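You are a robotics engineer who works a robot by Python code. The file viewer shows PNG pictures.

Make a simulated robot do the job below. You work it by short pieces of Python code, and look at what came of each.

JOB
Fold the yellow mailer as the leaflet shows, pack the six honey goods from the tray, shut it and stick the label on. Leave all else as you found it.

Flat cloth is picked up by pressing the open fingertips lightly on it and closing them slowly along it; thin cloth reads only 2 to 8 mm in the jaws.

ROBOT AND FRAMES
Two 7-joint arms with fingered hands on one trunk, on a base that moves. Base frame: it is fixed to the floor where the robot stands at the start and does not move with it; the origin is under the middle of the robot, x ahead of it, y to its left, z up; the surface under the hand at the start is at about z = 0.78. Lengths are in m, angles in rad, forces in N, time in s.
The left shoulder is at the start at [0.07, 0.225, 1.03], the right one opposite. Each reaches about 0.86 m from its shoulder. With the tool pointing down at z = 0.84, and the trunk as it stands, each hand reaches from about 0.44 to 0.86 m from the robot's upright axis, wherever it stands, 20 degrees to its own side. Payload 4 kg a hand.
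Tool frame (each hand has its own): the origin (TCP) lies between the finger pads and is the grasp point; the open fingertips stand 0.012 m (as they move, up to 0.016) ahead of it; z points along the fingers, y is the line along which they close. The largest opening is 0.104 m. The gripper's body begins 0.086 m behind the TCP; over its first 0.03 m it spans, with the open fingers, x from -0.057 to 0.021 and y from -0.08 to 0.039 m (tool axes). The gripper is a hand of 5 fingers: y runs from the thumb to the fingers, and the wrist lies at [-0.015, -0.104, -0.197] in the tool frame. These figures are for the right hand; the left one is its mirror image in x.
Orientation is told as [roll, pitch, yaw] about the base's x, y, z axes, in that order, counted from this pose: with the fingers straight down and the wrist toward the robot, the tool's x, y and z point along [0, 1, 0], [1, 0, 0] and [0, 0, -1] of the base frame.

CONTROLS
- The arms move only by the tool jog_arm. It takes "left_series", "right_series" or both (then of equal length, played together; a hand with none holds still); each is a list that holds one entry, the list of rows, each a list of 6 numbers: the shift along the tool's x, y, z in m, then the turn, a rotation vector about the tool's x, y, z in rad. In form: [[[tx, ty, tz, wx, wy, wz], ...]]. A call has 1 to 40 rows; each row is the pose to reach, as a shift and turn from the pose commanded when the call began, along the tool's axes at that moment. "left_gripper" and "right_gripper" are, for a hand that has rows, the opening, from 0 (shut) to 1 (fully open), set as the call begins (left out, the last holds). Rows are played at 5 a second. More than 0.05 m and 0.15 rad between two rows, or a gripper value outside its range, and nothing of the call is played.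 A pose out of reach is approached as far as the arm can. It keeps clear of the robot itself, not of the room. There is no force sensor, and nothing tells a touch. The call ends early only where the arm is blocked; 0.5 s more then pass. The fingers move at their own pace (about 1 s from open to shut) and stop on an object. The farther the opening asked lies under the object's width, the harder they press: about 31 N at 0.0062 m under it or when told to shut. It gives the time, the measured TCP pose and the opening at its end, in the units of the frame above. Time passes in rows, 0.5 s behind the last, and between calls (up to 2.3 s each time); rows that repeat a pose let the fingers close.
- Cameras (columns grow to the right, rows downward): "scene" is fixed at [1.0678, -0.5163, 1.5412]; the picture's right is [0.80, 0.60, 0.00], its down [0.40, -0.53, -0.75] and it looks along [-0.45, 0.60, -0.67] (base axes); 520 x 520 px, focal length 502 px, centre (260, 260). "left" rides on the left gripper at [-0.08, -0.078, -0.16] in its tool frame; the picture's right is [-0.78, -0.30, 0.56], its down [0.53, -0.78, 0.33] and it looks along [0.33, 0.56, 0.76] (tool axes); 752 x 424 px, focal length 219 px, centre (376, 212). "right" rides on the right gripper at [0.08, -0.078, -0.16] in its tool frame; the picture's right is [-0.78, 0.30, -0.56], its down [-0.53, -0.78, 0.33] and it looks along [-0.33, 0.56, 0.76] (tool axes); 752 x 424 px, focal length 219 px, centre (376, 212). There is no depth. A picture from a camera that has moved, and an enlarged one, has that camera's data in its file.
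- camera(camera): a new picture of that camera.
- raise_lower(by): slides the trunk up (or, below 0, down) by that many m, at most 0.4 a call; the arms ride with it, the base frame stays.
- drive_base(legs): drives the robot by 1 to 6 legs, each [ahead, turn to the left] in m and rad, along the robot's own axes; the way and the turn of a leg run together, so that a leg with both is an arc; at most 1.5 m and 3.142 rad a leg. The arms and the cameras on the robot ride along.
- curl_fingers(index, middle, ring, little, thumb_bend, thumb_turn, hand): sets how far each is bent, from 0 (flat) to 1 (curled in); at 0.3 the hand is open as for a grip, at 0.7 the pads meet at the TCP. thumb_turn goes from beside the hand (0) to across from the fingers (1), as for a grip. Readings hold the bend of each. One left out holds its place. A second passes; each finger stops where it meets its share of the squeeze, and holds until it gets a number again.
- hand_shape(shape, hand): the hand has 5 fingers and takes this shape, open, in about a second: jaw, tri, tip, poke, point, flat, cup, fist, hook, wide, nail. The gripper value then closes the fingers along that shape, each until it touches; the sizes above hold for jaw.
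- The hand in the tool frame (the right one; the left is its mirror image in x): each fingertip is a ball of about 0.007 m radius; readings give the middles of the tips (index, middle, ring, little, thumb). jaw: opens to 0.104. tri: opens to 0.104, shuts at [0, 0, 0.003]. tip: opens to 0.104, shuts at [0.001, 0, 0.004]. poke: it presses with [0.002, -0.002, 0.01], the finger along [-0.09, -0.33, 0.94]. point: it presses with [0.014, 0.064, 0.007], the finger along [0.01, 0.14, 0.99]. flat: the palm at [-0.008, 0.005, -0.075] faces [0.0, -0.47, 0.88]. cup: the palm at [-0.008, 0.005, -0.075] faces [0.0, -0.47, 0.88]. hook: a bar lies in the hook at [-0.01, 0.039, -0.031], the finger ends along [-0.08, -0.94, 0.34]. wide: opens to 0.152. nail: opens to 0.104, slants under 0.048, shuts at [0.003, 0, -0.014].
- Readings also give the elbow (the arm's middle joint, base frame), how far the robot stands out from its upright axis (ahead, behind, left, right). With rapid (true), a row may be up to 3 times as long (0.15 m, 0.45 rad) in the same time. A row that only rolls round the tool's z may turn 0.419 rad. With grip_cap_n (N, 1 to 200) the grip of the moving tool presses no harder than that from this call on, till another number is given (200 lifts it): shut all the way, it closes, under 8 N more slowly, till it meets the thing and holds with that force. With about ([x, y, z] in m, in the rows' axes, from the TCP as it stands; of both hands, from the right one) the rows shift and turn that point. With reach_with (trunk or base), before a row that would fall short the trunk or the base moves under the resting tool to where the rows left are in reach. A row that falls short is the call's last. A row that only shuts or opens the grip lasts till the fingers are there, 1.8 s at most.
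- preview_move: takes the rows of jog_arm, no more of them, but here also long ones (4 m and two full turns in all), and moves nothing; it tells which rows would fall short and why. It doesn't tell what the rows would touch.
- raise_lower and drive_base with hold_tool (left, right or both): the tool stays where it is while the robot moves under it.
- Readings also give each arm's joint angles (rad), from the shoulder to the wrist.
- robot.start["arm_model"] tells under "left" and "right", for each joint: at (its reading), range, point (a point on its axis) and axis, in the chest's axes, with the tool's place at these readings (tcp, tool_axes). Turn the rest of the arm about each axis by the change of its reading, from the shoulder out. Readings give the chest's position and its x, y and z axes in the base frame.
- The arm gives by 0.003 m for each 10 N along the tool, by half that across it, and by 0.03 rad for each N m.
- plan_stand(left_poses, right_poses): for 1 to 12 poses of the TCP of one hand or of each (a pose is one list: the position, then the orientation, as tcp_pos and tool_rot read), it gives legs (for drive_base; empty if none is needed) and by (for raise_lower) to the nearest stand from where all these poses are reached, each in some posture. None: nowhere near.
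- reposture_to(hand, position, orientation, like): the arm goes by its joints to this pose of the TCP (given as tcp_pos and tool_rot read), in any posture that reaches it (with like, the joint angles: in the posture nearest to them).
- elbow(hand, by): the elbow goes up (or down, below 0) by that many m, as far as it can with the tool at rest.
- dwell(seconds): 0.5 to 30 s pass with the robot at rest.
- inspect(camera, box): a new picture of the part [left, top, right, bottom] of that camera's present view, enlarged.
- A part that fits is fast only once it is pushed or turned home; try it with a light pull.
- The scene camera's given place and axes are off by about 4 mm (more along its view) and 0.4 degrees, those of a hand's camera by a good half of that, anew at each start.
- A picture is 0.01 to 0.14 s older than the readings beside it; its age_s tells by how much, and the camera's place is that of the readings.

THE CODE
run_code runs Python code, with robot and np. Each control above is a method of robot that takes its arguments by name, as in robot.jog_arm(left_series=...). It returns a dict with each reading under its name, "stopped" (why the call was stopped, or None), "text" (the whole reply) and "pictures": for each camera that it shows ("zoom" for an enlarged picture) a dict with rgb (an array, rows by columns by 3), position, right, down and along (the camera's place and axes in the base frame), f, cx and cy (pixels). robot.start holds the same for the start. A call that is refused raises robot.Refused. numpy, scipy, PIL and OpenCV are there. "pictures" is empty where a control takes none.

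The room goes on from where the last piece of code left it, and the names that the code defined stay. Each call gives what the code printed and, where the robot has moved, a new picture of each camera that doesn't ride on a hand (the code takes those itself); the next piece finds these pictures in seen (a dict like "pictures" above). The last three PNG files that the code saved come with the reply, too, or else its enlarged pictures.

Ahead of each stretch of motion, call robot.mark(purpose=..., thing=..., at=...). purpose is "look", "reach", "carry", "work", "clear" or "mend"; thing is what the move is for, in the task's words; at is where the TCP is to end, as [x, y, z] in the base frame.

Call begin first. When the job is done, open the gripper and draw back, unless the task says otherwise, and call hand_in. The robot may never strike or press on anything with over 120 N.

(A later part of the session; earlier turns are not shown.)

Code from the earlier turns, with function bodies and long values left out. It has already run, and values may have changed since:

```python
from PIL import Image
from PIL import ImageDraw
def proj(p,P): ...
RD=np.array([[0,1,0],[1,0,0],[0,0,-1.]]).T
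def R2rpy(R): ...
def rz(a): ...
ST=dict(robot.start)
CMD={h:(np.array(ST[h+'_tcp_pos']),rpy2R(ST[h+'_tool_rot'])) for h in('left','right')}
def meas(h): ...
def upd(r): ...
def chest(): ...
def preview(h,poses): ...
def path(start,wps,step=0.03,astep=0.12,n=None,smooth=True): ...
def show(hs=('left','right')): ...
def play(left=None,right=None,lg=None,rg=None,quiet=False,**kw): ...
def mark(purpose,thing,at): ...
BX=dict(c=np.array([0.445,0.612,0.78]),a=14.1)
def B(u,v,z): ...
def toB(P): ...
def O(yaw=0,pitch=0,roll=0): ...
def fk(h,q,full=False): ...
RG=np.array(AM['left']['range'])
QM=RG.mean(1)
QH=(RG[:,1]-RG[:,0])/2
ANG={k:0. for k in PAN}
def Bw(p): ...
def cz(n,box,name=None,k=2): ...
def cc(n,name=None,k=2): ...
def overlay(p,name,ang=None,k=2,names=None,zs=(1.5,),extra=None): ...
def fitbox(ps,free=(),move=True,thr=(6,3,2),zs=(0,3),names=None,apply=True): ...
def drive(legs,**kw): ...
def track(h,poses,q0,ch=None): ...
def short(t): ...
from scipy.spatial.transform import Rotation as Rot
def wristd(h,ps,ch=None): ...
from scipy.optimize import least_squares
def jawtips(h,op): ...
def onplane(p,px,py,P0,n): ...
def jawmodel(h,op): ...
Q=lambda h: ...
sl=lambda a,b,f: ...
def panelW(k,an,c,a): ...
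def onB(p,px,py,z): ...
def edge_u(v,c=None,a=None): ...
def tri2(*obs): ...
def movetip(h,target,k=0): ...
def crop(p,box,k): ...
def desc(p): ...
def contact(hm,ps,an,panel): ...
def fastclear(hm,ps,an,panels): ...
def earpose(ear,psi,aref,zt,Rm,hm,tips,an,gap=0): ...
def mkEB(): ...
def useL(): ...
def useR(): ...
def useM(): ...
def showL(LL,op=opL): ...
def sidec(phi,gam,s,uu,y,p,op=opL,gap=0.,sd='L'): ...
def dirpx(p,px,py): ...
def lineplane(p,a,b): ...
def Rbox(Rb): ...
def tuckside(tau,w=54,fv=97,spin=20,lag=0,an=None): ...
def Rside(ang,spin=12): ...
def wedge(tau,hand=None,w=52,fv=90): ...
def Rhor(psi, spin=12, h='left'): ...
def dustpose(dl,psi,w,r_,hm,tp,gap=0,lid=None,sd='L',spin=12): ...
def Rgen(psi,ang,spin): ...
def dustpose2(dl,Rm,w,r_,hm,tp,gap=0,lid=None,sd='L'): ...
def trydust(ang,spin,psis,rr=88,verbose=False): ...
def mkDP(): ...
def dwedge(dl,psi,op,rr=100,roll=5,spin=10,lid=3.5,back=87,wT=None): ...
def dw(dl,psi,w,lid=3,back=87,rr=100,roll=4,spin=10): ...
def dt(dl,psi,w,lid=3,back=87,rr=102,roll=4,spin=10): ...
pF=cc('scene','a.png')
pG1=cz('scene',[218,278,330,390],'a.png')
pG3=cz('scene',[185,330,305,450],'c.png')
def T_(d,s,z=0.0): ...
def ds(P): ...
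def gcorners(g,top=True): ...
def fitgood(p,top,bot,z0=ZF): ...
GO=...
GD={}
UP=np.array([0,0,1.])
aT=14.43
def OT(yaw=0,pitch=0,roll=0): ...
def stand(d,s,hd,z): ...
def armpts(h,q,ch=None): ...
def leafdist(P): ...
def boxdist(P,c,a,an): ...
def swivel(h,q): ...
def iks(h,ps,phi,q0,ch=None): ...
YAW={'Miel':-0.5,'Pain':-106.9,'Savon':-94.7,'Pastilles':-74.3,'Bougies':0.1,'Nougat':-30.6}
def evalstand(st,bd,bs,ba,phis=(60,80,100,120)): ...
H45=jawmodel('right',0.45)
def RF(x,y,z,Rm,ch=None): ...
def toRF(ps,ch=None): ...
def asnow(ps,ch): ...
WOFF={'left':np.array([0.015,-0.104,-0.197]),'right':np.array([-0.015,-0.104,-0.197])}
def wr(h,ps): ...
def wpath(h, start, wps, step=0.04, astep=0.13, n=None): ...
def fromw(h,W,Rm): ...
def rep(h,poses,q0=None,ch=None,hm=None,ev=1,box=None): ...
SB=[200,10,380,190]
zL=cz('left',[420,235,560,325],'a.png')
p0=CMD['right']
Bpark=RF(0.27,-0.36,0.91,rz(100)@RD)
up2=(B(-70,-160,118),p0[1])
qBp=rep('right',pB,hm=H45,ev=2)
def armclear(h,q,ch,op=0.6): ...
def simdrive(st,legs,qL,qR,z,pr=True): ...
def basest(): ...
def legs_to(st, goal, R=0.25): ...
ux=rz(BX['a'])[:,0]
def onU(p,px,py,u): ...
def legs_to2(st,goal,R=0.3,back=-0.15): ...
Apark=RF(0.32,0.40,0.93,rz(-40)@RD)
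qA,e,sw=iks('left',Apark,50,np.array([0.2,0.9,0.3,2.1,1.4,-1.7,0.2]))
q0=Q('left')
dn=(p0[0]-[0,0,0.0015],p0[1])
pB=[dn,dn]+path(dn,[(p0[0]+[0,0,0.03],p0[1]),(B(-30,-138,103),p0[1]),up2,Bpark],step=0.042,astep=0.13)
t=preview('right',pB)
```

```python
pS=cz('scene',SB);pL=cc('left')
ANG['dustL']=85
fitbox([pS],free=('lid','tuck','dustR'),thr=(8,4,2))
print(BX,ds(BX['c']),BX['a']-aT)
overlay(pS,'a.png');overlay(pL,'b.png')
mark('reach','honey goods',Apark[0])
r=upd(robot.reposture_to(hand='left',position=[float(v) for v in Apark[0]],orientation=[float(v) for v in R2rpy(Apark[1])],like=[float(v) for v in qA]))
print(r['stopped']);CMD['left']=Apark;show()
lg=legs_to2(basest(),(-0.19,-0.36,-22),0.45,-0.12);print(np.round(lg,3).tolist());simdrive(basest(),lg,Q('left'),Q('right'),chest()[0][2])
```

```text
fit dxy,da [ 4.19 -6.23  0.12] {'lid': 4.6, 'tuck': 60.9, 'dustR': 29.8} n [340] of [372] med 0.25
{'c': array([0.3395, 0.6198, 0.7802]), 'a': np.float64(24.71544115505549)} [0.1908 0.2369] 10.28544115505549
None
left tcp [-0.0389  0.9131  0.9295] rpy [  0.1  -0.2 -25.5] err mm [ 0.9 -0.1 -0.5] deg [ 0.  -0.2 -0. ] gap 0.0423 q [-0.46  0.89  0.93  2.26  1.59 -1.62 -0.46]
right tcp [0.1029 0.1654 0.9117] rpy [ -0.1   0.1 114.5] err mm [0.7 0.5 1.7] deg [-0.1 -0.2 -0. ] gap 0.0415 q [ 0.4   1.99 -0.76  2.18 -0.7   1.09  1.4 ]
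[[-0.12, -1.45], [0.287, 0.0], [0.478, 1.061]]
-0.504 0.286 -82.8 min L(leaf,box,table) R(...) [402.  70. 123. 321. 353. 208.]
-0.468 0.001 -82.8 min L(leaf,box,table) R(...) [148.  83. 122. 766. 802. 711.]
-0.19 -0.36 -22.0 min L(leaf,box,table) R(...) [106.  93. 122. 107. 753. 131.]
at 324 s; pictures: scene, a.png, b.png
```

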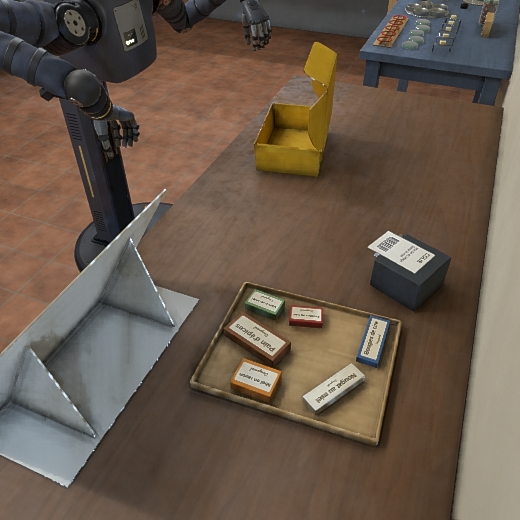

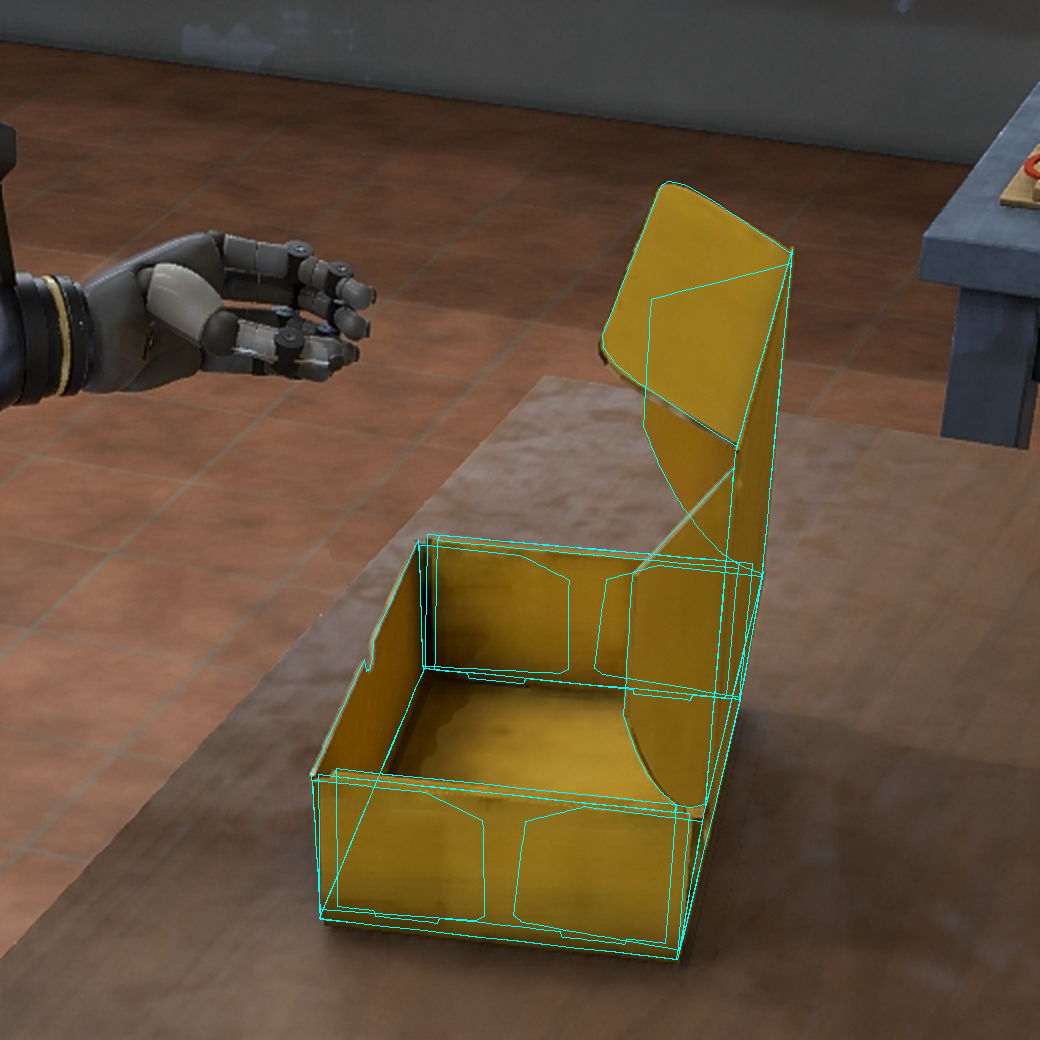

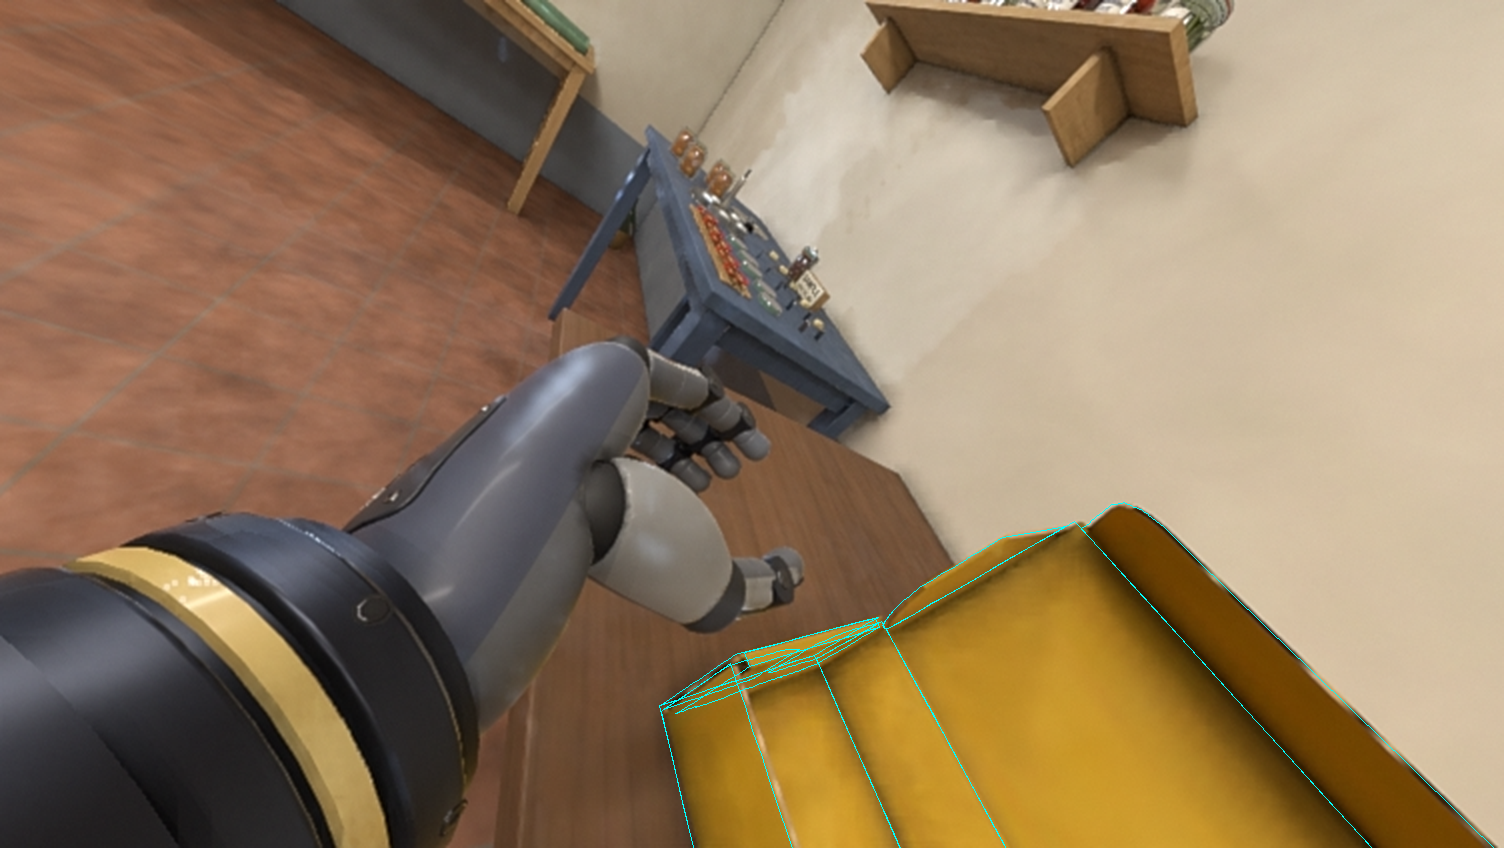

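```python
def pickpose(k,dz=0.0,x=0.0):
    g=GD[k];Rm=OT(YAW[k]);return (np.r_[g['c'],g['z0']+0.013+dz]-Rm[:,0]*x/1000,Rm)
for st in [(-0.19,-0.36,-22,1.133),(-0.18,-0.38,-22,1.133),(-0.19,-0.39,-25,1.16)]:
    ch=stand(*st);print(st)
    seq=[];
    for k in ['Miel','Pain','Savon','Bougies','Pastilles','Nougat']:
        v=-64 if k in('Miel','Savon','Pastilles') else 30
        s_=[pickpose(k,0.06),pickpose(k),pickpose(k,0.07),(B(-20,-200,115),O(-10)),(B(-10,v,110),O(0)),(B(0,v,16),O(0)),(B(-20,v,110),O(0)),(B(-20,-200,115),O(-10))]
        q=Q('left');o=[]
        pp=path(RF(*toRF(CMD['left'])[0],toRF(CMD['left'])[1],ch),s_,step=0.06,astep=0.2)
        tr=track('left',pp,q,ch);cl=np.array([armclear('left',x[0],ch)[:3] for x in tr])
        print(' ',k,'e%.1f'%(max(x[1] for x in tr)*1000),'leaf/box',cl.min(0)[:2].round(),'wd',round(max(wristd('left',p,ch) for p in pp)),round(min(wristd('left',p,ch) for p in pp)),'sw',[round(swivel('left',x[0])) for x in tr[::6]],short(preview('left',[asnow(p,ch) for p in s_])))
```

```text
(-0.19, -0.36, -22, 1.133)
  Miel e36.3 leaf/box [18. 13.] wd 524 203 sw [69, 90, 97, 120, -179] left hand would fall short: row 4, 5, 6 (row 4: joint 4 at its end (1 is at the shoulder); short by 0.274 m and 0.0 rad; another posture of the arm reaches the last pose; with reach_with the robot looks for a place from which the rows are in reach)
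  Pain e6.1 leaf/box [70. 13.] wd 518 238 sw [70, 70, 83, 145, -161] every row is in reach
  Savon e3.8 leaf/box [105.  13.] wd 451 241 sw [69, 74, 111, -180] every row is in reach
  Bougies e2.9 leaf/box [146.  12.] wd 567 242 sw [70, 77, 86, 132, -166] every row is in reach
  Pastilles e0.2 leaf/box [118.  13.] wd 498 248 sw [70, 70, 107, -180] every row is in reach
  Nougat e12.7 leaf/box [84. 13.] wd 586 231 sw [71, 72, 77, 110, -164, -165] every row is in reach
(-0.18, -0.38, -22, 1.133)
  Miel e41.2 leaf/box [19. 13.] wd 505 198 sw [69, 91, 97, 121, -175] left hand would fall short: row 4, 5, 6, 7, 8 (row 4: joint 4 at its end (1 is at the shoulder); short by 0.303 m and 0.0 rad; another posture of the arm reaches the last pose; with reach_with the robot looks for a place from which the rows are in reach)
  Pain e3.0 leaf/box [69. 13.] wd 502 242 sw [70, 70, 86, 178, -158] every row is in reach
  Savon e1.4 leaf/box [107.  13.] wd 439 244 sw [69, 76, 116, -175] every row is in reach
  Bougies e1.7 leaf/box [146.  13.] wd 554 244 sw [69, 79, 86, 141, -162] every row is in reach
  Pastilles e0.2 leaf/box [117.  13.] wd 480 250 sw [70, 72, 110, -173] every row is in reach
  Nougat e10.2 leaf/box [87. 13.] wd 567 234 sw [70, 73, 78, 114, -161, -161] every row is in reach
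(-0.19, -0.39, -25, 1.16)
  Miel e30.8 leaf/box [18. 13.] wd 498 211 sw [69, 89, 93, 135, -165] left hand would fall short: row 4, 5 (row 4: joint 4 at its end (1 is at the shoulder); short by 0.282 m and 0.0 rad; another posture of the arm reaches the last pose; with reach_with the robot looks for a place from which the rows are in reach)
  Pain e0.1 leaf/box [70. 13.] wd 515 256 sw [70, 69, 99, -168, -153] every row is in reach
  Savon e0.1 leaf/box [106.  13.] wd 441 261 sw [69, 78, 131, -168] every row is in reach
  Bougies e0.1 leaf/box [143.  13.] wd 554 262 sw [68, 77, 87, 141, -154] every row is in reach
  Pastilles e0.1 leaf/box [119.  12.] wd 492 267 sw [70, 74, 125, -168] every row is in reach
  Nougat e0.1 leaf/box [83. 13.] wd 569 250 sw [71, 71, 79, 126, -154, -164] every row is in reach
at 324 s; pictures: scene
```

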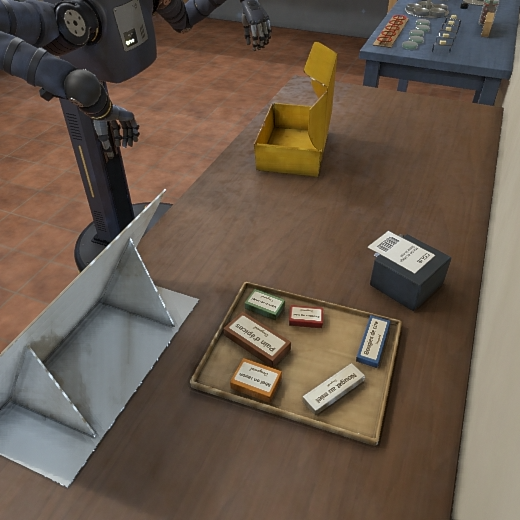

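```python
for px,z in [((400,552),0.017),((700,648),0.017),((400,610),0.0),((700,715),0.0)]:
    print(px,ds(onplane(pG3,*px,np.array([0,0,0.7802+z]),UP)).round(4))
print(ds(gcorners(GD['Miel'])).round(4))
print(desc((np.zeros(3),O(0,0,15))), (O(0,0,15)@WOFF['left'])@rz(BX['a']))
def ev2(st,roll):
    ch=stand(*st);o=[]
    Rm=OT(YAW['Miel'],0,roll)
    for dz in (0,0.045):
        p=(pickpose('Miel',dz)[0],Rm);c=[]
        for ph in (55,90):
            q,e,sw=iks('left',p,ph,np.array([1.0,0.4,-1.2,1.3,0.9,-1.1,1.4]),ch);c.append(armclear('left',q,ch)[0])
        o.append(round(min(c)))
    pl=(B(0,30,16),O(0));q,e,sw=iks('left',pl,50,np.array([-0.6,0.6,1.0,1.5,1.4,-1.2,-0.3]),ch)
    print(st,roll,'Miel leaf',o,'Noug',round(wristd('left',pickpose('Nougat'),ch)),'Boug',round(wristd('left',pickpose('Bougies'),ch)),'appr',round(wristd('left',(B(-15,-190,112),O(-10)),ch)),'plL',round(wristd('left',pl,ch)),q.round(2),round(e,1))
for st in [(-0.19,-0.36,-22,1.133),(-0.21,-0.38,-22,1.133),(-0.21,-0.40,-22,1.18),(-0.2,-0.42,-15,1.18)]:
    for roll in (0,-12,-20): ev2(st,roll)
```

```text
(400, 552) [ 0.3791 -0.6106]
(700, 648) [ 0.4411 -0.608 ]
(400, 610) [ 0.3793 -0.6127]
(700, 715) [ 0.4427 -0.6117]
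[[ 0.4439 -0.539 ]
 [ 0.3699 -0.5382]
 [ 0.3693 -0.5936]
 [ 0.4434 -0.5944]]
([-568.0, -421.0, -780.0], [0.0, 0.0, 15.0]) [-0.104  -0.0365  0.1942]
(-0.19, -0.36, -22, 1.133) 0 Miel leaf [59, 52] Noug 589 Boug 570 appr 284 plL 478 [-0.75  0.52  1.4   1.59  1.17 -1.26 -0.51] 0.0
(-0.19, -0.36, -22, 1.133) -12 Miel leaf [74, 64] Noug 589 Boug 570 appr 284 plL 478 [-0.75  0.52  1.4   1.59  1.17 -1.26 -0.51] 0.0
(-0.19, -0.36, -22, 1.133) -20 Miel leaf [82, 68] Noug 589 Boug 570 appr 284 plL 478 [-0.75  0.52  1.4   1.59  1.17 -1.26 -0.51] 0.0
(-0.21, -0.38, -22, 1.133) 0 Miel leaf [51, 45] Noug 597 Boug 581 appr 312 plL 502 [-0.73  0.6   1.38  1.47  1.18 -1.24 -0.54] 0.0
(-0.21, -0.38, -22, 1.133) -12 Miel leaf [67, 58] Noug 597 Boug 581 appr 312 plL 502 [-0.73  0.6   1.38  1.47  1.18 -1.24 -0.54] 0.0
(-0.21, -0.38, -22, 1.133) -20 Miel leaf [78, 64] Noug 597 Boug 581 appr 312 plL 502 [-0.73  0.6   1.38  1.47  1.18 -1.24 -0.54] 0.0
(-0.21, -0.4, -22, 1.18) 0 Miel leaf [45, 34] Noug 601 Boug 588 appr 338 plL 534 [-0.67  0.62  1.32  1.3   1.19 -1.15 -0.67] 0.0
(-0.21, -0.4, -22, 1.18) -12 Miel leaf [61, 49] Noug 601 Boug 588 appr 338 plL 534 [-0.67  0.62  1.32  1.3   1.19 -1.15 -0.67] 0.0
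(-0.21, -0.4, -22, 1.18) -20 Miel leaf [72, 57] Noug 601 Boug 588 appr 338 plL 534 [-0.67  0.62  1.32  1.3   1.19 -1.15 -0.67] 0.0
(-0.2, -0.42, -15, 1.18) 0 Miel leaf [38, 28] Noug 611 Boug 599 appr 347 plL 541 [-0.57  0.72  1.17  1.26  1.19 -1.13 -0.67] 0.0
(-0.2, -0.42, -15, 1.18) -12 Miel leaf [56, 44] Noug 611 Boug 599 appr 347 plL 541 [-0.57  0.72  1.17  1.26  1.19 -1.13 -0.67] 0.0
(-0.2, -0.42, -15, 1.18) -20 Miel leaf [67, 55] Noug 611 Boug 599 appr 347 plL 541 [-0.57  0.72  1.17  1.26  1.19 -1.13 -0.67] 0.0
at 324 s; pictures: none, as the robot has not moved
```

```python
goal=(-0.205,-0.375,-22)
lg=legs_to2(basest(),goal,0.45,-0.12);print(np.round(lg,3).tolist());simdrive(basest(),lg,Q('left'),Q('right'),chest()[0][2])
mark('reach','honey goods',RF(*toRF(CMD['left'])[0],RD,stand(*goal,1.133))[0])
r=drive(lg);print(np.round(basest(),3));show()
```

```text
[[-0.12, -1.521], [0.27, 0.0], [0.51, 1.132]]
-0.501 0.288 -86.9 min L(leaf,box,table) R(...) [383.  69. 123. 320. 352. 207.]
-0.486 0.018 -86.9 min L(leaf,box,table) R(...) [169.  85. 122. 811. 805. 732.]
-0.205 -0.375 -22.0 min L(leaf,box,table) R(...) [ 97. 107. 122. 120. 772. 135.]
stopped None [0.1072, -0.0697, -0.13]
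[ -0.206  -0.373 -21.878]
left tcp [0.4785 0.2877 0.9305] rpy [  0.   -0.1 -47.7] err mm [ 0.8 -0.4 -0.5] deg [-0.  -0.2 -0. ] gap 0.0423 q [-0.46  0.89  0.93  2.26  1.59 -1.62 -0.46]
right tcp [ 0.3298 -0.4585  0.9122] rpy [ 0.   0.1 92.2] err mm [0.9 0.2 1.7] deg [-0.1 -0.1 -0. ] gap 0.0415 q [ 0.4   1.99 -0.76  2.18 -0.69  1.1   1.4 ]
at 333 s; pictures: scene
```

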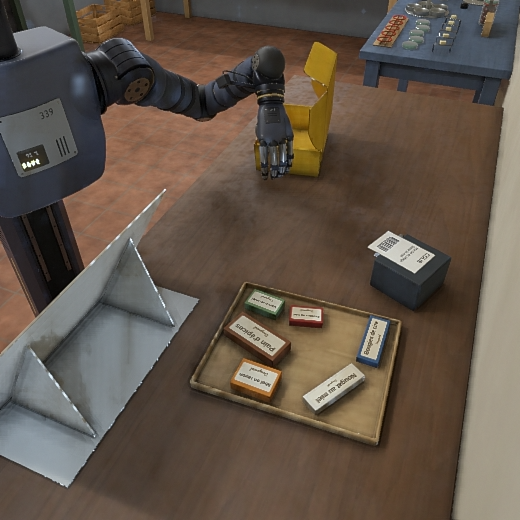

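```python
def drawgoods(p,name,k=2,keys=None,extra=None):
    I=Image.fromarray(p['rgb']);I=I.resize((I.width*k,I.height*k),Image.LANCZOS);d=ImageDraw.Draw(I)
    for key in keys or GD:
        g=GD[key];T=gcorners(g);Bt=gcorners(g,False)
        if (((T-p['position'])@p['along'])<0.03).any(): continue
        a=proj(p,T)*k;b=proj(p,Bt)*k
        d.line([tuple(x) for x in np.r_[a,a[:1]]],fill=(0,255,255))
        for i in range(4): d.line([tuple(a[i]),tuple(b[i])],fill=(255,0,255))
    for e in extra if extra is not None else []:
        u,v=proj(p,e)*k;d.ellipse([u-3,v-3,u+3,v+3],outline=(255,0,0))
    I.save(name)
pL=cc('left');drawgoods(pL,'a.png',extra=[np.array([0.508,-0.034,1.061])])
print(proj(pL,np.array([np.r_[g['c'],0.8] for g in GD.values()])).round())
```

```text
[[383. 128.]
 [350. 141.]
 [379.  98.]
 [371.  77.]
 [311. 154.]
 [330. 109.]]
at 333 s; pictures: a.png
```

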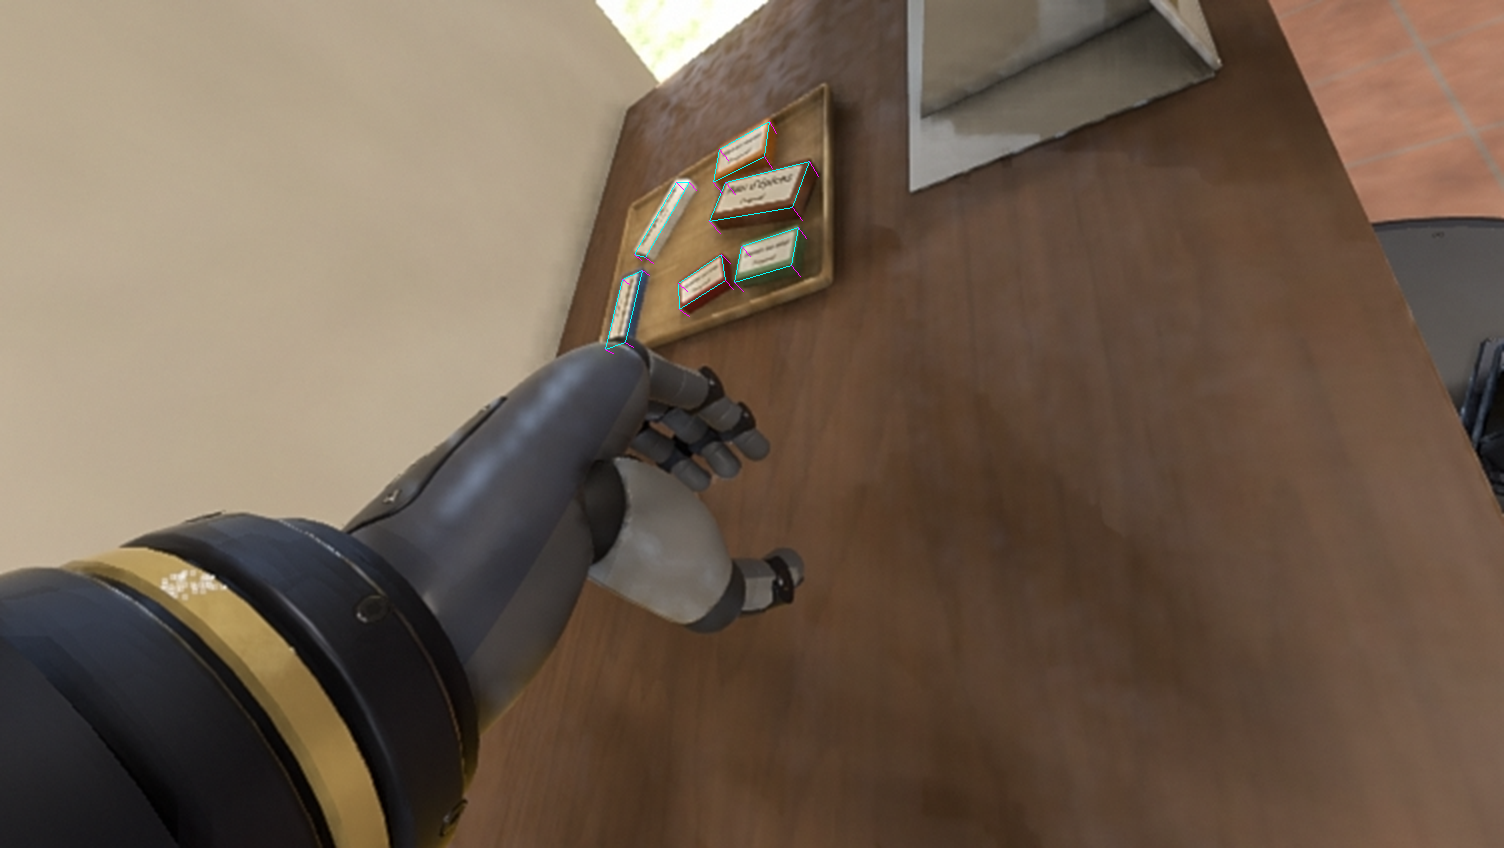

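```python
zG=cz('left',[295,50,425,125]);drawgoods(zG,'a.png')
zG2=cz('left',[295,105,425,180]);drawgoods(zG2,'b.png')
```

```text
at 333 s; pictures: a.png, b.png
```

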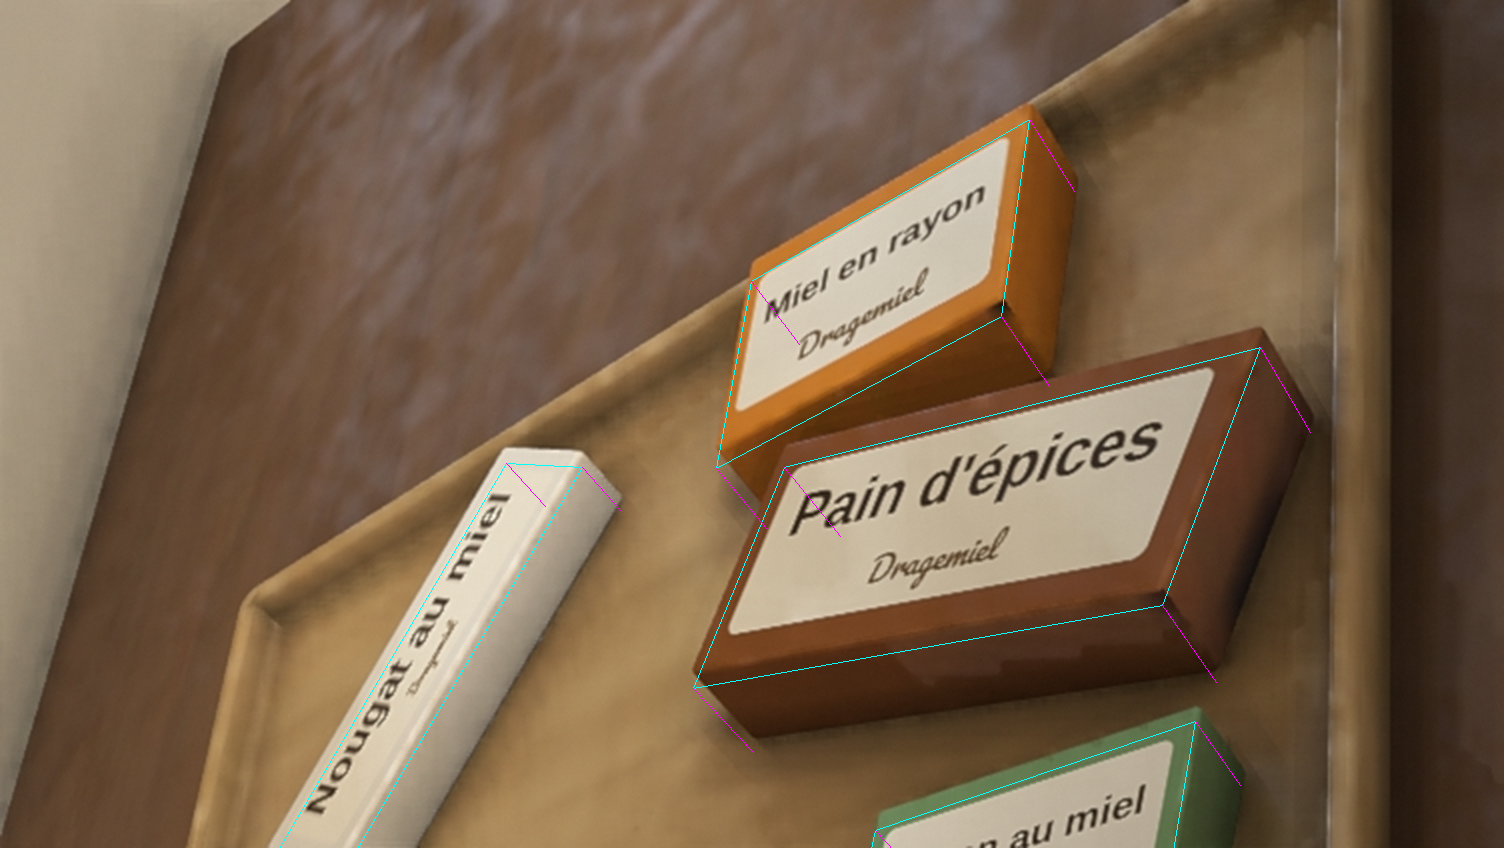

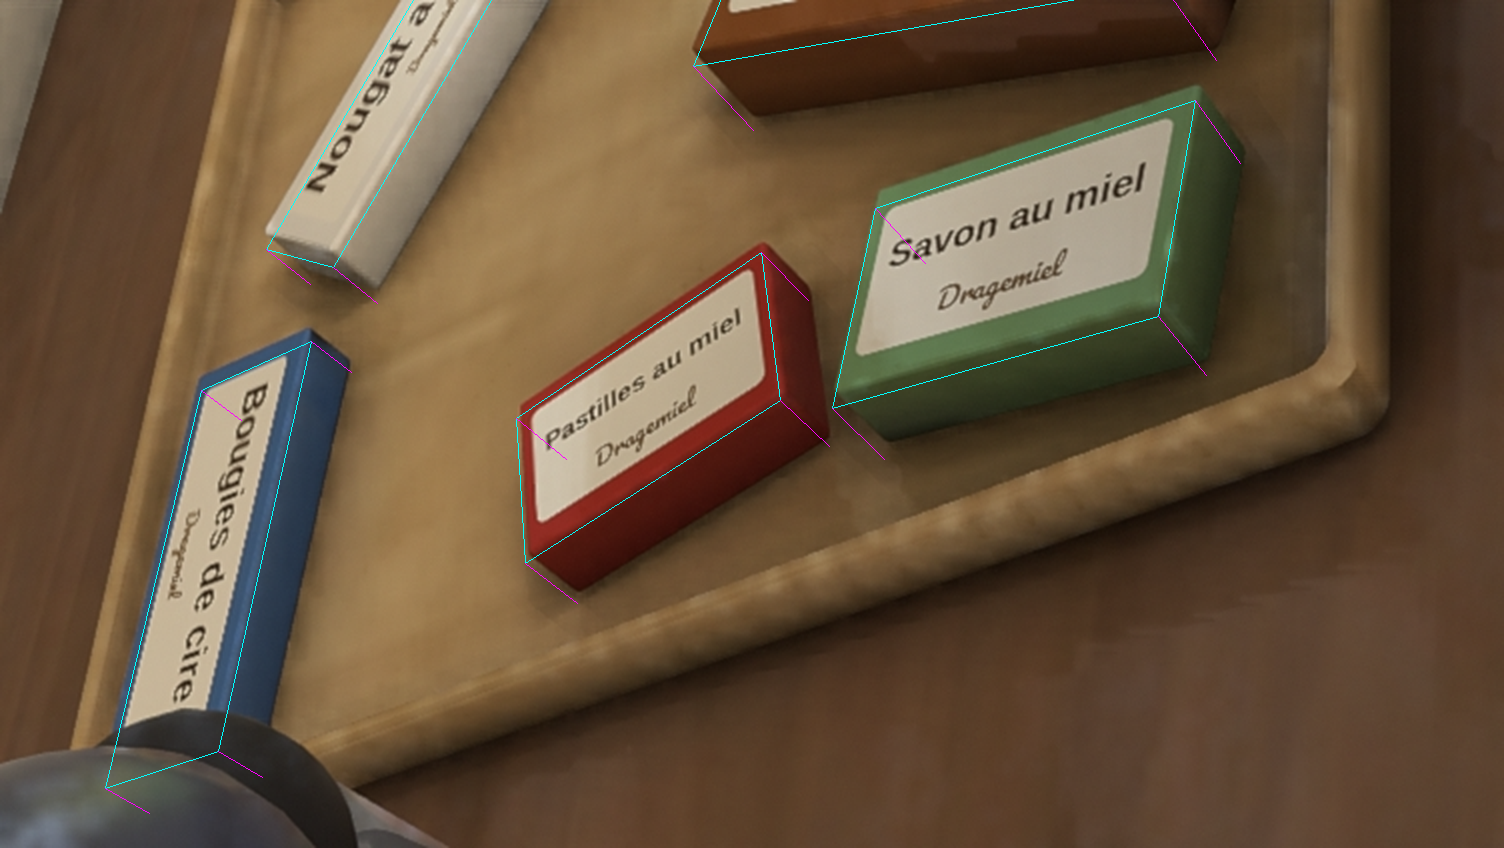

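```python
OB2={'Miel':[(zG,[(1030,102),(751,263),(719,452),(1003,302)],[(1077,178),(1052,372)])],
'Pain':[(zG,[(1262,326),(785,445),(693,670),(1166,592)],[(1315,417),(1216,668),(754,738)])],
'Nougat':[(zG,[(504,448),(583,450)],[(622,497)]),(zG2,[(265,232),(333,255)],[(377,288)])],
'Savon':[(zG2,[(1199,85),(878,190),(835,392),(1163,300)],[(1246,150),(1210,360),(887,442)])],
'Pastilles':[(zG2,[(765,241),(519,405),(528,548),(784,388)],[(812,290),(831,436),(579,592)])],
'Bougies':[(zG2,[(311,327),(199,377)],[(351,362)])]}
def refit(g,obs,fix=()):
    keys=['x','y','a','L','W','H','z0'];x0=np.array([g['c'][0]*1000,g['c'][1]*1000,g['a'],g['L'],g['W'],g['H'],g['z0']*1000])
    mk=lambda x:dict(c=x[:2]/1000,a=x[2],L=x[3],W=x[4],H=x[5],z0=x[6]/1000)
    idx=[]
    for p,top,bot in obs:
        for pts,tp in((top,True),(bot,False)):
            C=gcorners(g,tp);a=proj(p,C)*2
            for q in pts:
                i=np.linalg.norm(a-q,axis=1).argmin();idx.append((p,tp,i,np.array(q),((C[i]-p['position'])@p['along'])/p['f']*500))
    def res(x):
        gg=mk(x);T={True:gcorners(gg),False:gcorners(gg,False)}
        return np.r_[np.concatenate([(proj(p,T[tp][i])*2-q)*sc for p,tp,i,q,sc in idx]),[(x[i]-x0[i])*(30 if k in fix else 0.01) for i,k in enumerate(keys)]]
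    s=least_squares(res,x0);return mk(s.x),np.abs(s.fun).max()
def gshow(k,g,e=0): print(k,'ds',ds(g['c']).round(4),'aT',round(g['a']-aT,1),'LWH',np.round([g['L'],g['W'],g['H']],1),'z0 %.1f top %.1f'%((g['z0']-0.7802)*1000,(g['z0']-0.7802)*1000+g['H']),'err',round(e,1))
for k in GD:
    p,top,bot=GO[k];g,e=refit(GD[k],OB2[k]+[(p,top,list(bot.values()))]);GD[k]=g;gshow(k,g,e)
# rim: corners seen by both cameras
for nm,o in [('NL rim top',[(pG1,260,45),(zG2,1352,368)]),('FR rim top',[(pF,755,880),(zG,252,595)])]:
    X,e=tri2(*o);print(nm,ds(X).round(4),round((X[2]-0.7802)*1000,1),e)
```

```text
Savon ds [ 0.3527 -0.395 ] aT -4.8 LWH [69.3 43.7 16.7] z0 5.2 top 22.0 err 1.3
Pastilles ds [ 0.4395 -0.394 ] aT 15.6 LWH [64.3 39.6 15.7] z0 4.8 top 20.5 err 1.1
Pain ds [ 0.3723 -0.4837] aT -17.1 LWH [119.1  54.   20.3] z0 5.6 top 25.9 err 1.6
Miel ds [ 0.4062 -0.568 ] aT -0.6 LWH [74.1 55.1 18.5] z0 5.4 top 23.9 err 1.3
Bougies ds [ 0.5754 -0.4016] aT -90.1 LWH [108.9  39.2  12.7] z0 5.7 top 18.5 err 0.9
Nougat ds [ 0.5363 -0.5321] aT 59.4 LWH [114.   33.2  14. ] z0 6.2 top 20.2 err 1.5
NL rim top [ 0.2906 -0.3517] 11.9 [2.3, 2.3]
FR rim top [ 0.6245 -0.5999] 14.7 [2.3, 2.3]
at 333 s; pictures: none, as the robot has not moved
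```

```python
for g in GD.values(): g['H']+=(g['z0']-0.7857)*1000;g['z0']=0.7857
def grasp(k,yaw,x=6,pitch=0,roll=0,op=0.6,clr=2.5,dy=0):
    g=GD[k];Rm=OT(yaw,pitch,roll);R0=OT(yaw);t=jawtips('left',op)@Rm.T;low=t[[0,1,2,4],2].min()-7
    P=np.r_[g['c'],g['z0']+(clr-low)/1000]-R0[:,0]*x/1000+R0[:,1]*dy/1000;return (P,Rm)
def tipsT(ps,op): 
    X=ps[0]+jawtips('left',op)@ps[1].T/1000;return np.c_[ds(X),X[:,2]-0.7857]*1000
def gooddist(X,g):
    q=(X-np.r_[g['c'],g['z0']+g['H']/2000])@rz(g['a'])*1000;return np.linalg.norm(np.maximum(np.abs(q)-[g['L']/2,g['W']/2,g['H']/2],0),axis=1)
def tipgaps(ps,op,keys):
    X=ps[0]+jawtips('left',op)@ps[1].T/1000;return {k:(gooddist(X,GD[k])-7).round().tolist() for k in keys}
def upz(ps,dz): return (ps[0]+[0,0,dz],ps[1])
gM=grasp('Miel',-0.6,x=7,pitch=-1.5,roll=-10,op=0.92);print(tipsT(gM,0.92).round(1),tipgaps(gM,0.92,['Miel','Pain','Nougat']))
pa=path(CMD['left'],[(T_(0.37,-0.27,0.905),OT(-32,0,-4)),(T_(0.408,-0.50,0.875),OT(-6,-1,-9)),upz(gM,0.042),upz(gM,0.012)],step=0.042)+[gM]
rep('left',pa,hm=jawmodel('left',0.92),ev=2);print(short(preview('left',pa)))
```

```text
[[ 460.9 -582.    13.4]
 [ 461.2 -565.4    9.5]
 [ 462.4 -548.    10.5]
 [ 459.6 -530.    26. ]
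 [ 350.4 -574.7   10.5]] {'Miel': [11.0, 11.0, 12.0, 14.0, 12.0], 'Pain': [61.0, 48.0, 39.0, 31.0, 59.0], 'Nougat': [26.0, 26.0, 32.0, 45.0, 136.0]}
0 ds [ 0.274 -0.145] z0.926 [-0.48  1.02  0.8   2.23  1.52 -1.44 -0.29] e0.1 sw59 wd318 leaf256 box119 low135
2 ds [ 0.33  -0.204] z0.916 [-0.23  1.28  0.34  2.17  1.35 -1.15  0.12] e0.0 sw74 wd335 leaf201 box103 low124
4 ds [ 0.368 -0.266] z0.906 [ 0.95  1.36 -0.99  2.11  1.15 -1.02  0.62] e0.0 sw85 wd352 leaf134 box73 low114
6 ds [ 0.391 -0.337] z0.897 [ 1.16  1.13 -1.21  2.03  0.95 -1.14  0.96] e0.0 sw82 wd372 leaf88 box70 low105
8 ds [ 0.403 -0.417] z0.889 [ 1.28  0.87 -1.37  1.91  0.81 -1.25  1.26] e0.0 sw82 wd402 leaf88 box93 low97
10 ds [ 0.408 -0.495] z0.876 [ 1.34  0.61 -1.46  1.74  0.74 -1.34  1.51] e0.0 sw83 wd444 leaf70 box160 low84
12 ds [ 0.406 -0.573] z0.847 [ 1.29  0.35 -1.47  1.5   0.63 -1.38  1.63] e0.0 sw80 wd495 leaf55 box235 low55
14 ds [ 0.406 -0.575] z0.800 [ 1.12  0.32 -1.37  1.44  0.48 -1.35  1.59] e0.0 sw72 wd508 leaf68 box236 low8
every row is in reach
at 333 s; pictures: scene
```

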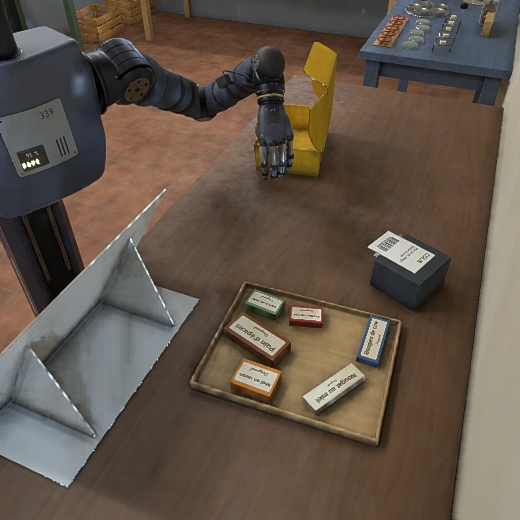

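```python
mark('reach','Miel en rayon (honey goods)',gM[0])
r=play(left=pa,lg=0.92)
print(swivel('left',Q('left')),armclear('left',Q('left'),chest())[:3])
def tipsW(h='left'):
    P,Rm=meas(h);return P+np.array(ST[h+'_fingertips'])@Rm.T
X=tipsW();print((np.c_[ds(X),X[:,2]-0.7857]*1000).round(1))
```

```text
left tcp [ 0.7522 -0.1119  0.799 ] rpy [-9.6 -1.8 13.9] err mm [ 1.8  0.8 -0.6] deg [ 0.4 -0.2  0. ] gap 0.0959 q [ 0.8   0.15 -0.84  1.43  0.11 -1.47  1.21]
38.98894026413962 (np.float64(59.6163402713501), np.float64(278.7306653433164), np.float64(9.582548577906753))
[[ 463.  -582.4   12.1]
 [ 463.4 -564.8    9.4]
 [ 463.8 -547.9   10.9]
 [ 464.3 -529.4   25.2]
 [ 352.2 -574.8    8.4]]
at 337 s; pictures: scene
```

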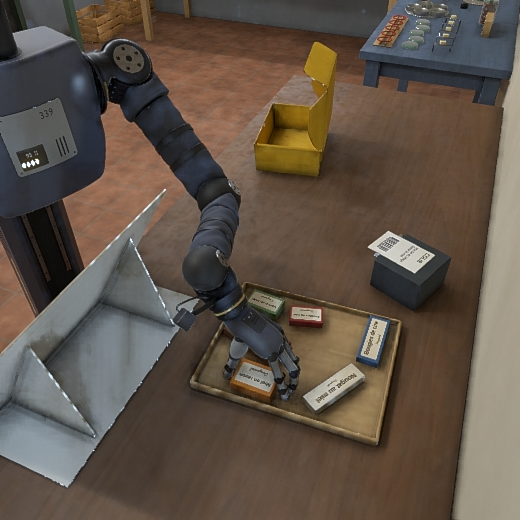

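```python
pL=cc('left');drawgoods(pL,'a.png');pS=cz('scene',[185,290,335,440]);drawgoods(pS,'b.png')
```

```text
at 337 s; pictures: a.png, b.png
```

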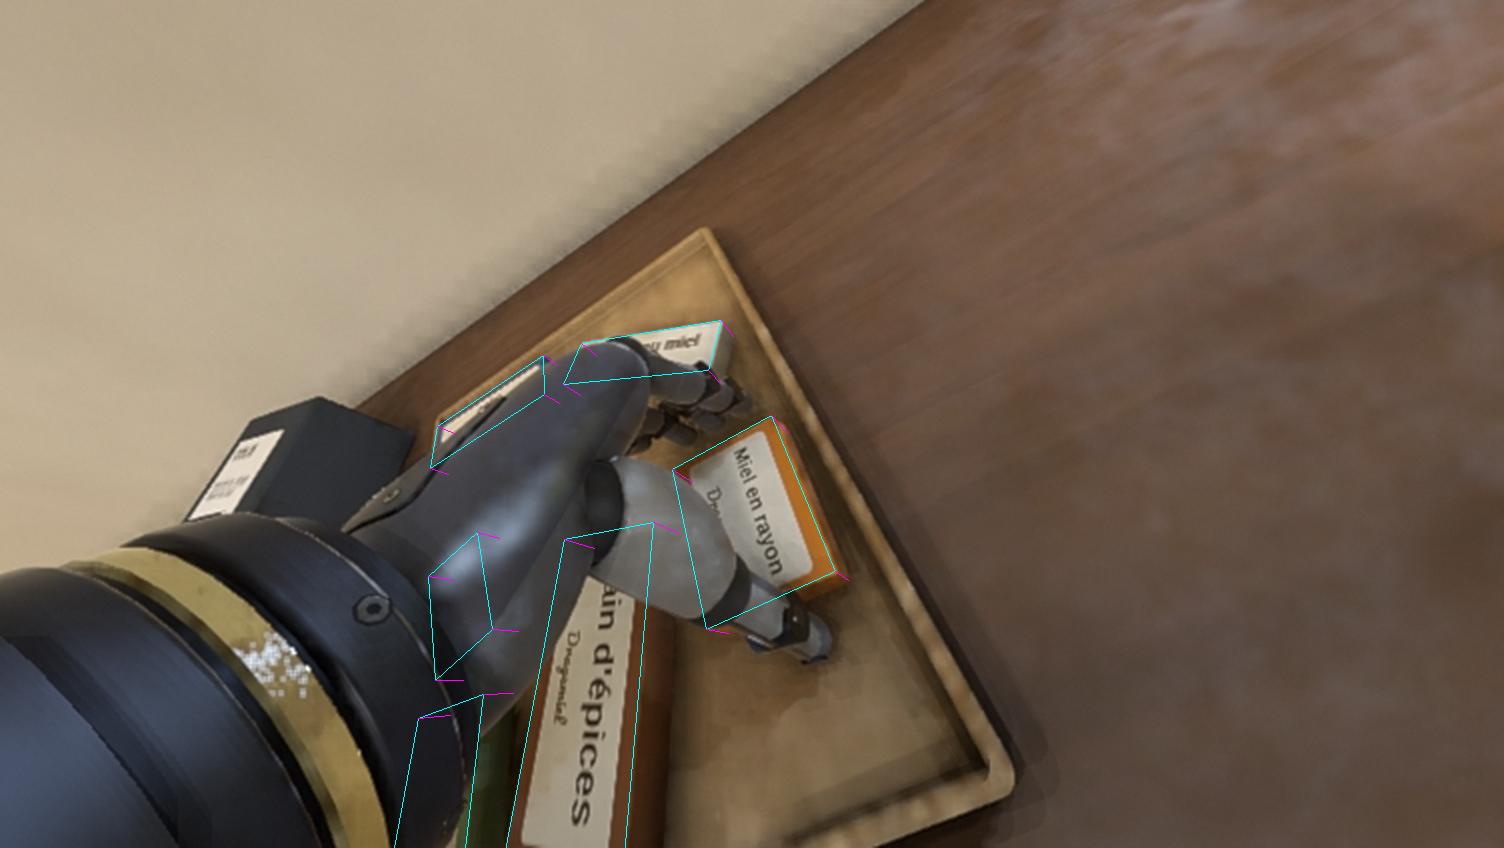

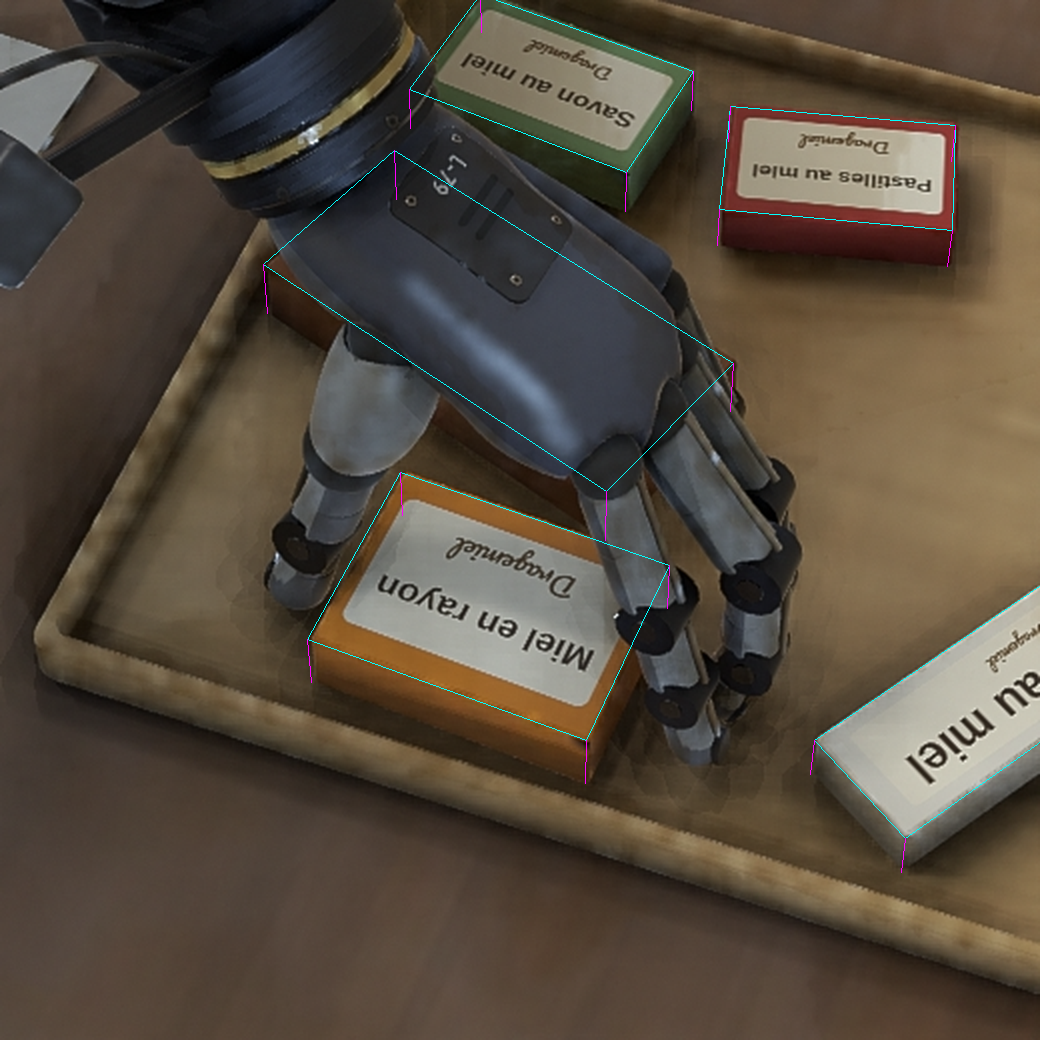

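```python
def trackp(h,start,poses,q0,ch=None,kc=0.0,W=None,sub=3,pw=1):
    cp,cR=ch or chest();q=np.array(q0,float);out=[];prev=start;W=np.ones(7) if W is None else np.array(W)
    for ps in poses:
        for j in range(1,sub+1):
            P,Rm=sl(prev,ps,j/sub);P=cR.T@(P-cp);Rm=cR.T@Rm
            for it in range(2):
                p,r,pts,axs=fk(h,q,True);J=np.r_[np.cross(axs,p-pts).T,axs.T];e=np.r_[P-p,Rot.from_matrix(Rm@r.T).as_rotvec()]
                Jp=(J*W).T@np.linalg.inv((J*W)@J.T+1e-6*np.eye(6));dq=Jp@e
                if it==0: x=(q-QM)/QH;dq+=(np.eye(7)-Jp@J)@(-kc/sub*np.sign(x)*np.abs(x)**pw)
                q=np.clip(q+dq,RG[:,0],RG[:,1])
        out.append((q.copy(),np.linalg.norm(e[:3]),None));prev=ps
    return out
qS=np.array([-0.46,0.89,0.93,2.26,1.59,-1.62,-0.46]);st0=RF(*toRF(Apark,stand(-0.4213,0.2131,0.3,1.133))[0],rz(-40)@RD)
print(Q('left').round(2),swivel('left',Q('left')))
for kc in (0,0.03,0.1,0.3):
    q=trackp('left',st0,pa,qS,kc=kc)[-1][0];q2=trackp('right',p0,pB,[1.12,0.26,-0.82,0.82,-1.67,1.64,1.65],stand(-0.4213,0.2131,0.3,1.133),kc=kc)[-1][0]
    print(kc,q.round(2),round(swivel('left',q)),'|',q2.round(2),round(swivel('right',q2)),round(swivel('right',Q('right'))))
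```

```text
[ 0.8   0.15 -0.84  1.43  0.11 -1.47  1.21] 38.98894026413962
0 [ 0.8   0.16 -0.86  1.44  0.13 -1.47  1.23] 40 | [ 0.33  2.03 -0.74  2.19 -0.64  1.05  1.33] 122 118
0.03 [ 0.79  0.16 -0.85  1.44  0.12 -1.47  1.22] 40 | [ 0.44  1.98 -0.8   2.19 -0.71  1.1   1.4 ] 118 118
0.1 [ 0.79  0.15 -0.84  1.44  0.11 -1.47  1.21] 39 | [ 0.65  1.92 -0.94  2.19 -0.79  1.17  1.48] 111 118
0.3 [ 0.77  0.13 -0.81  1.44  0.08 -1.47  1.18] 36 | [ 0.77  1.89 -1.03  2.19 -0.83  1.21  1.52] 108 118
at 337 s; pictures: none, as the robot has not moved
```

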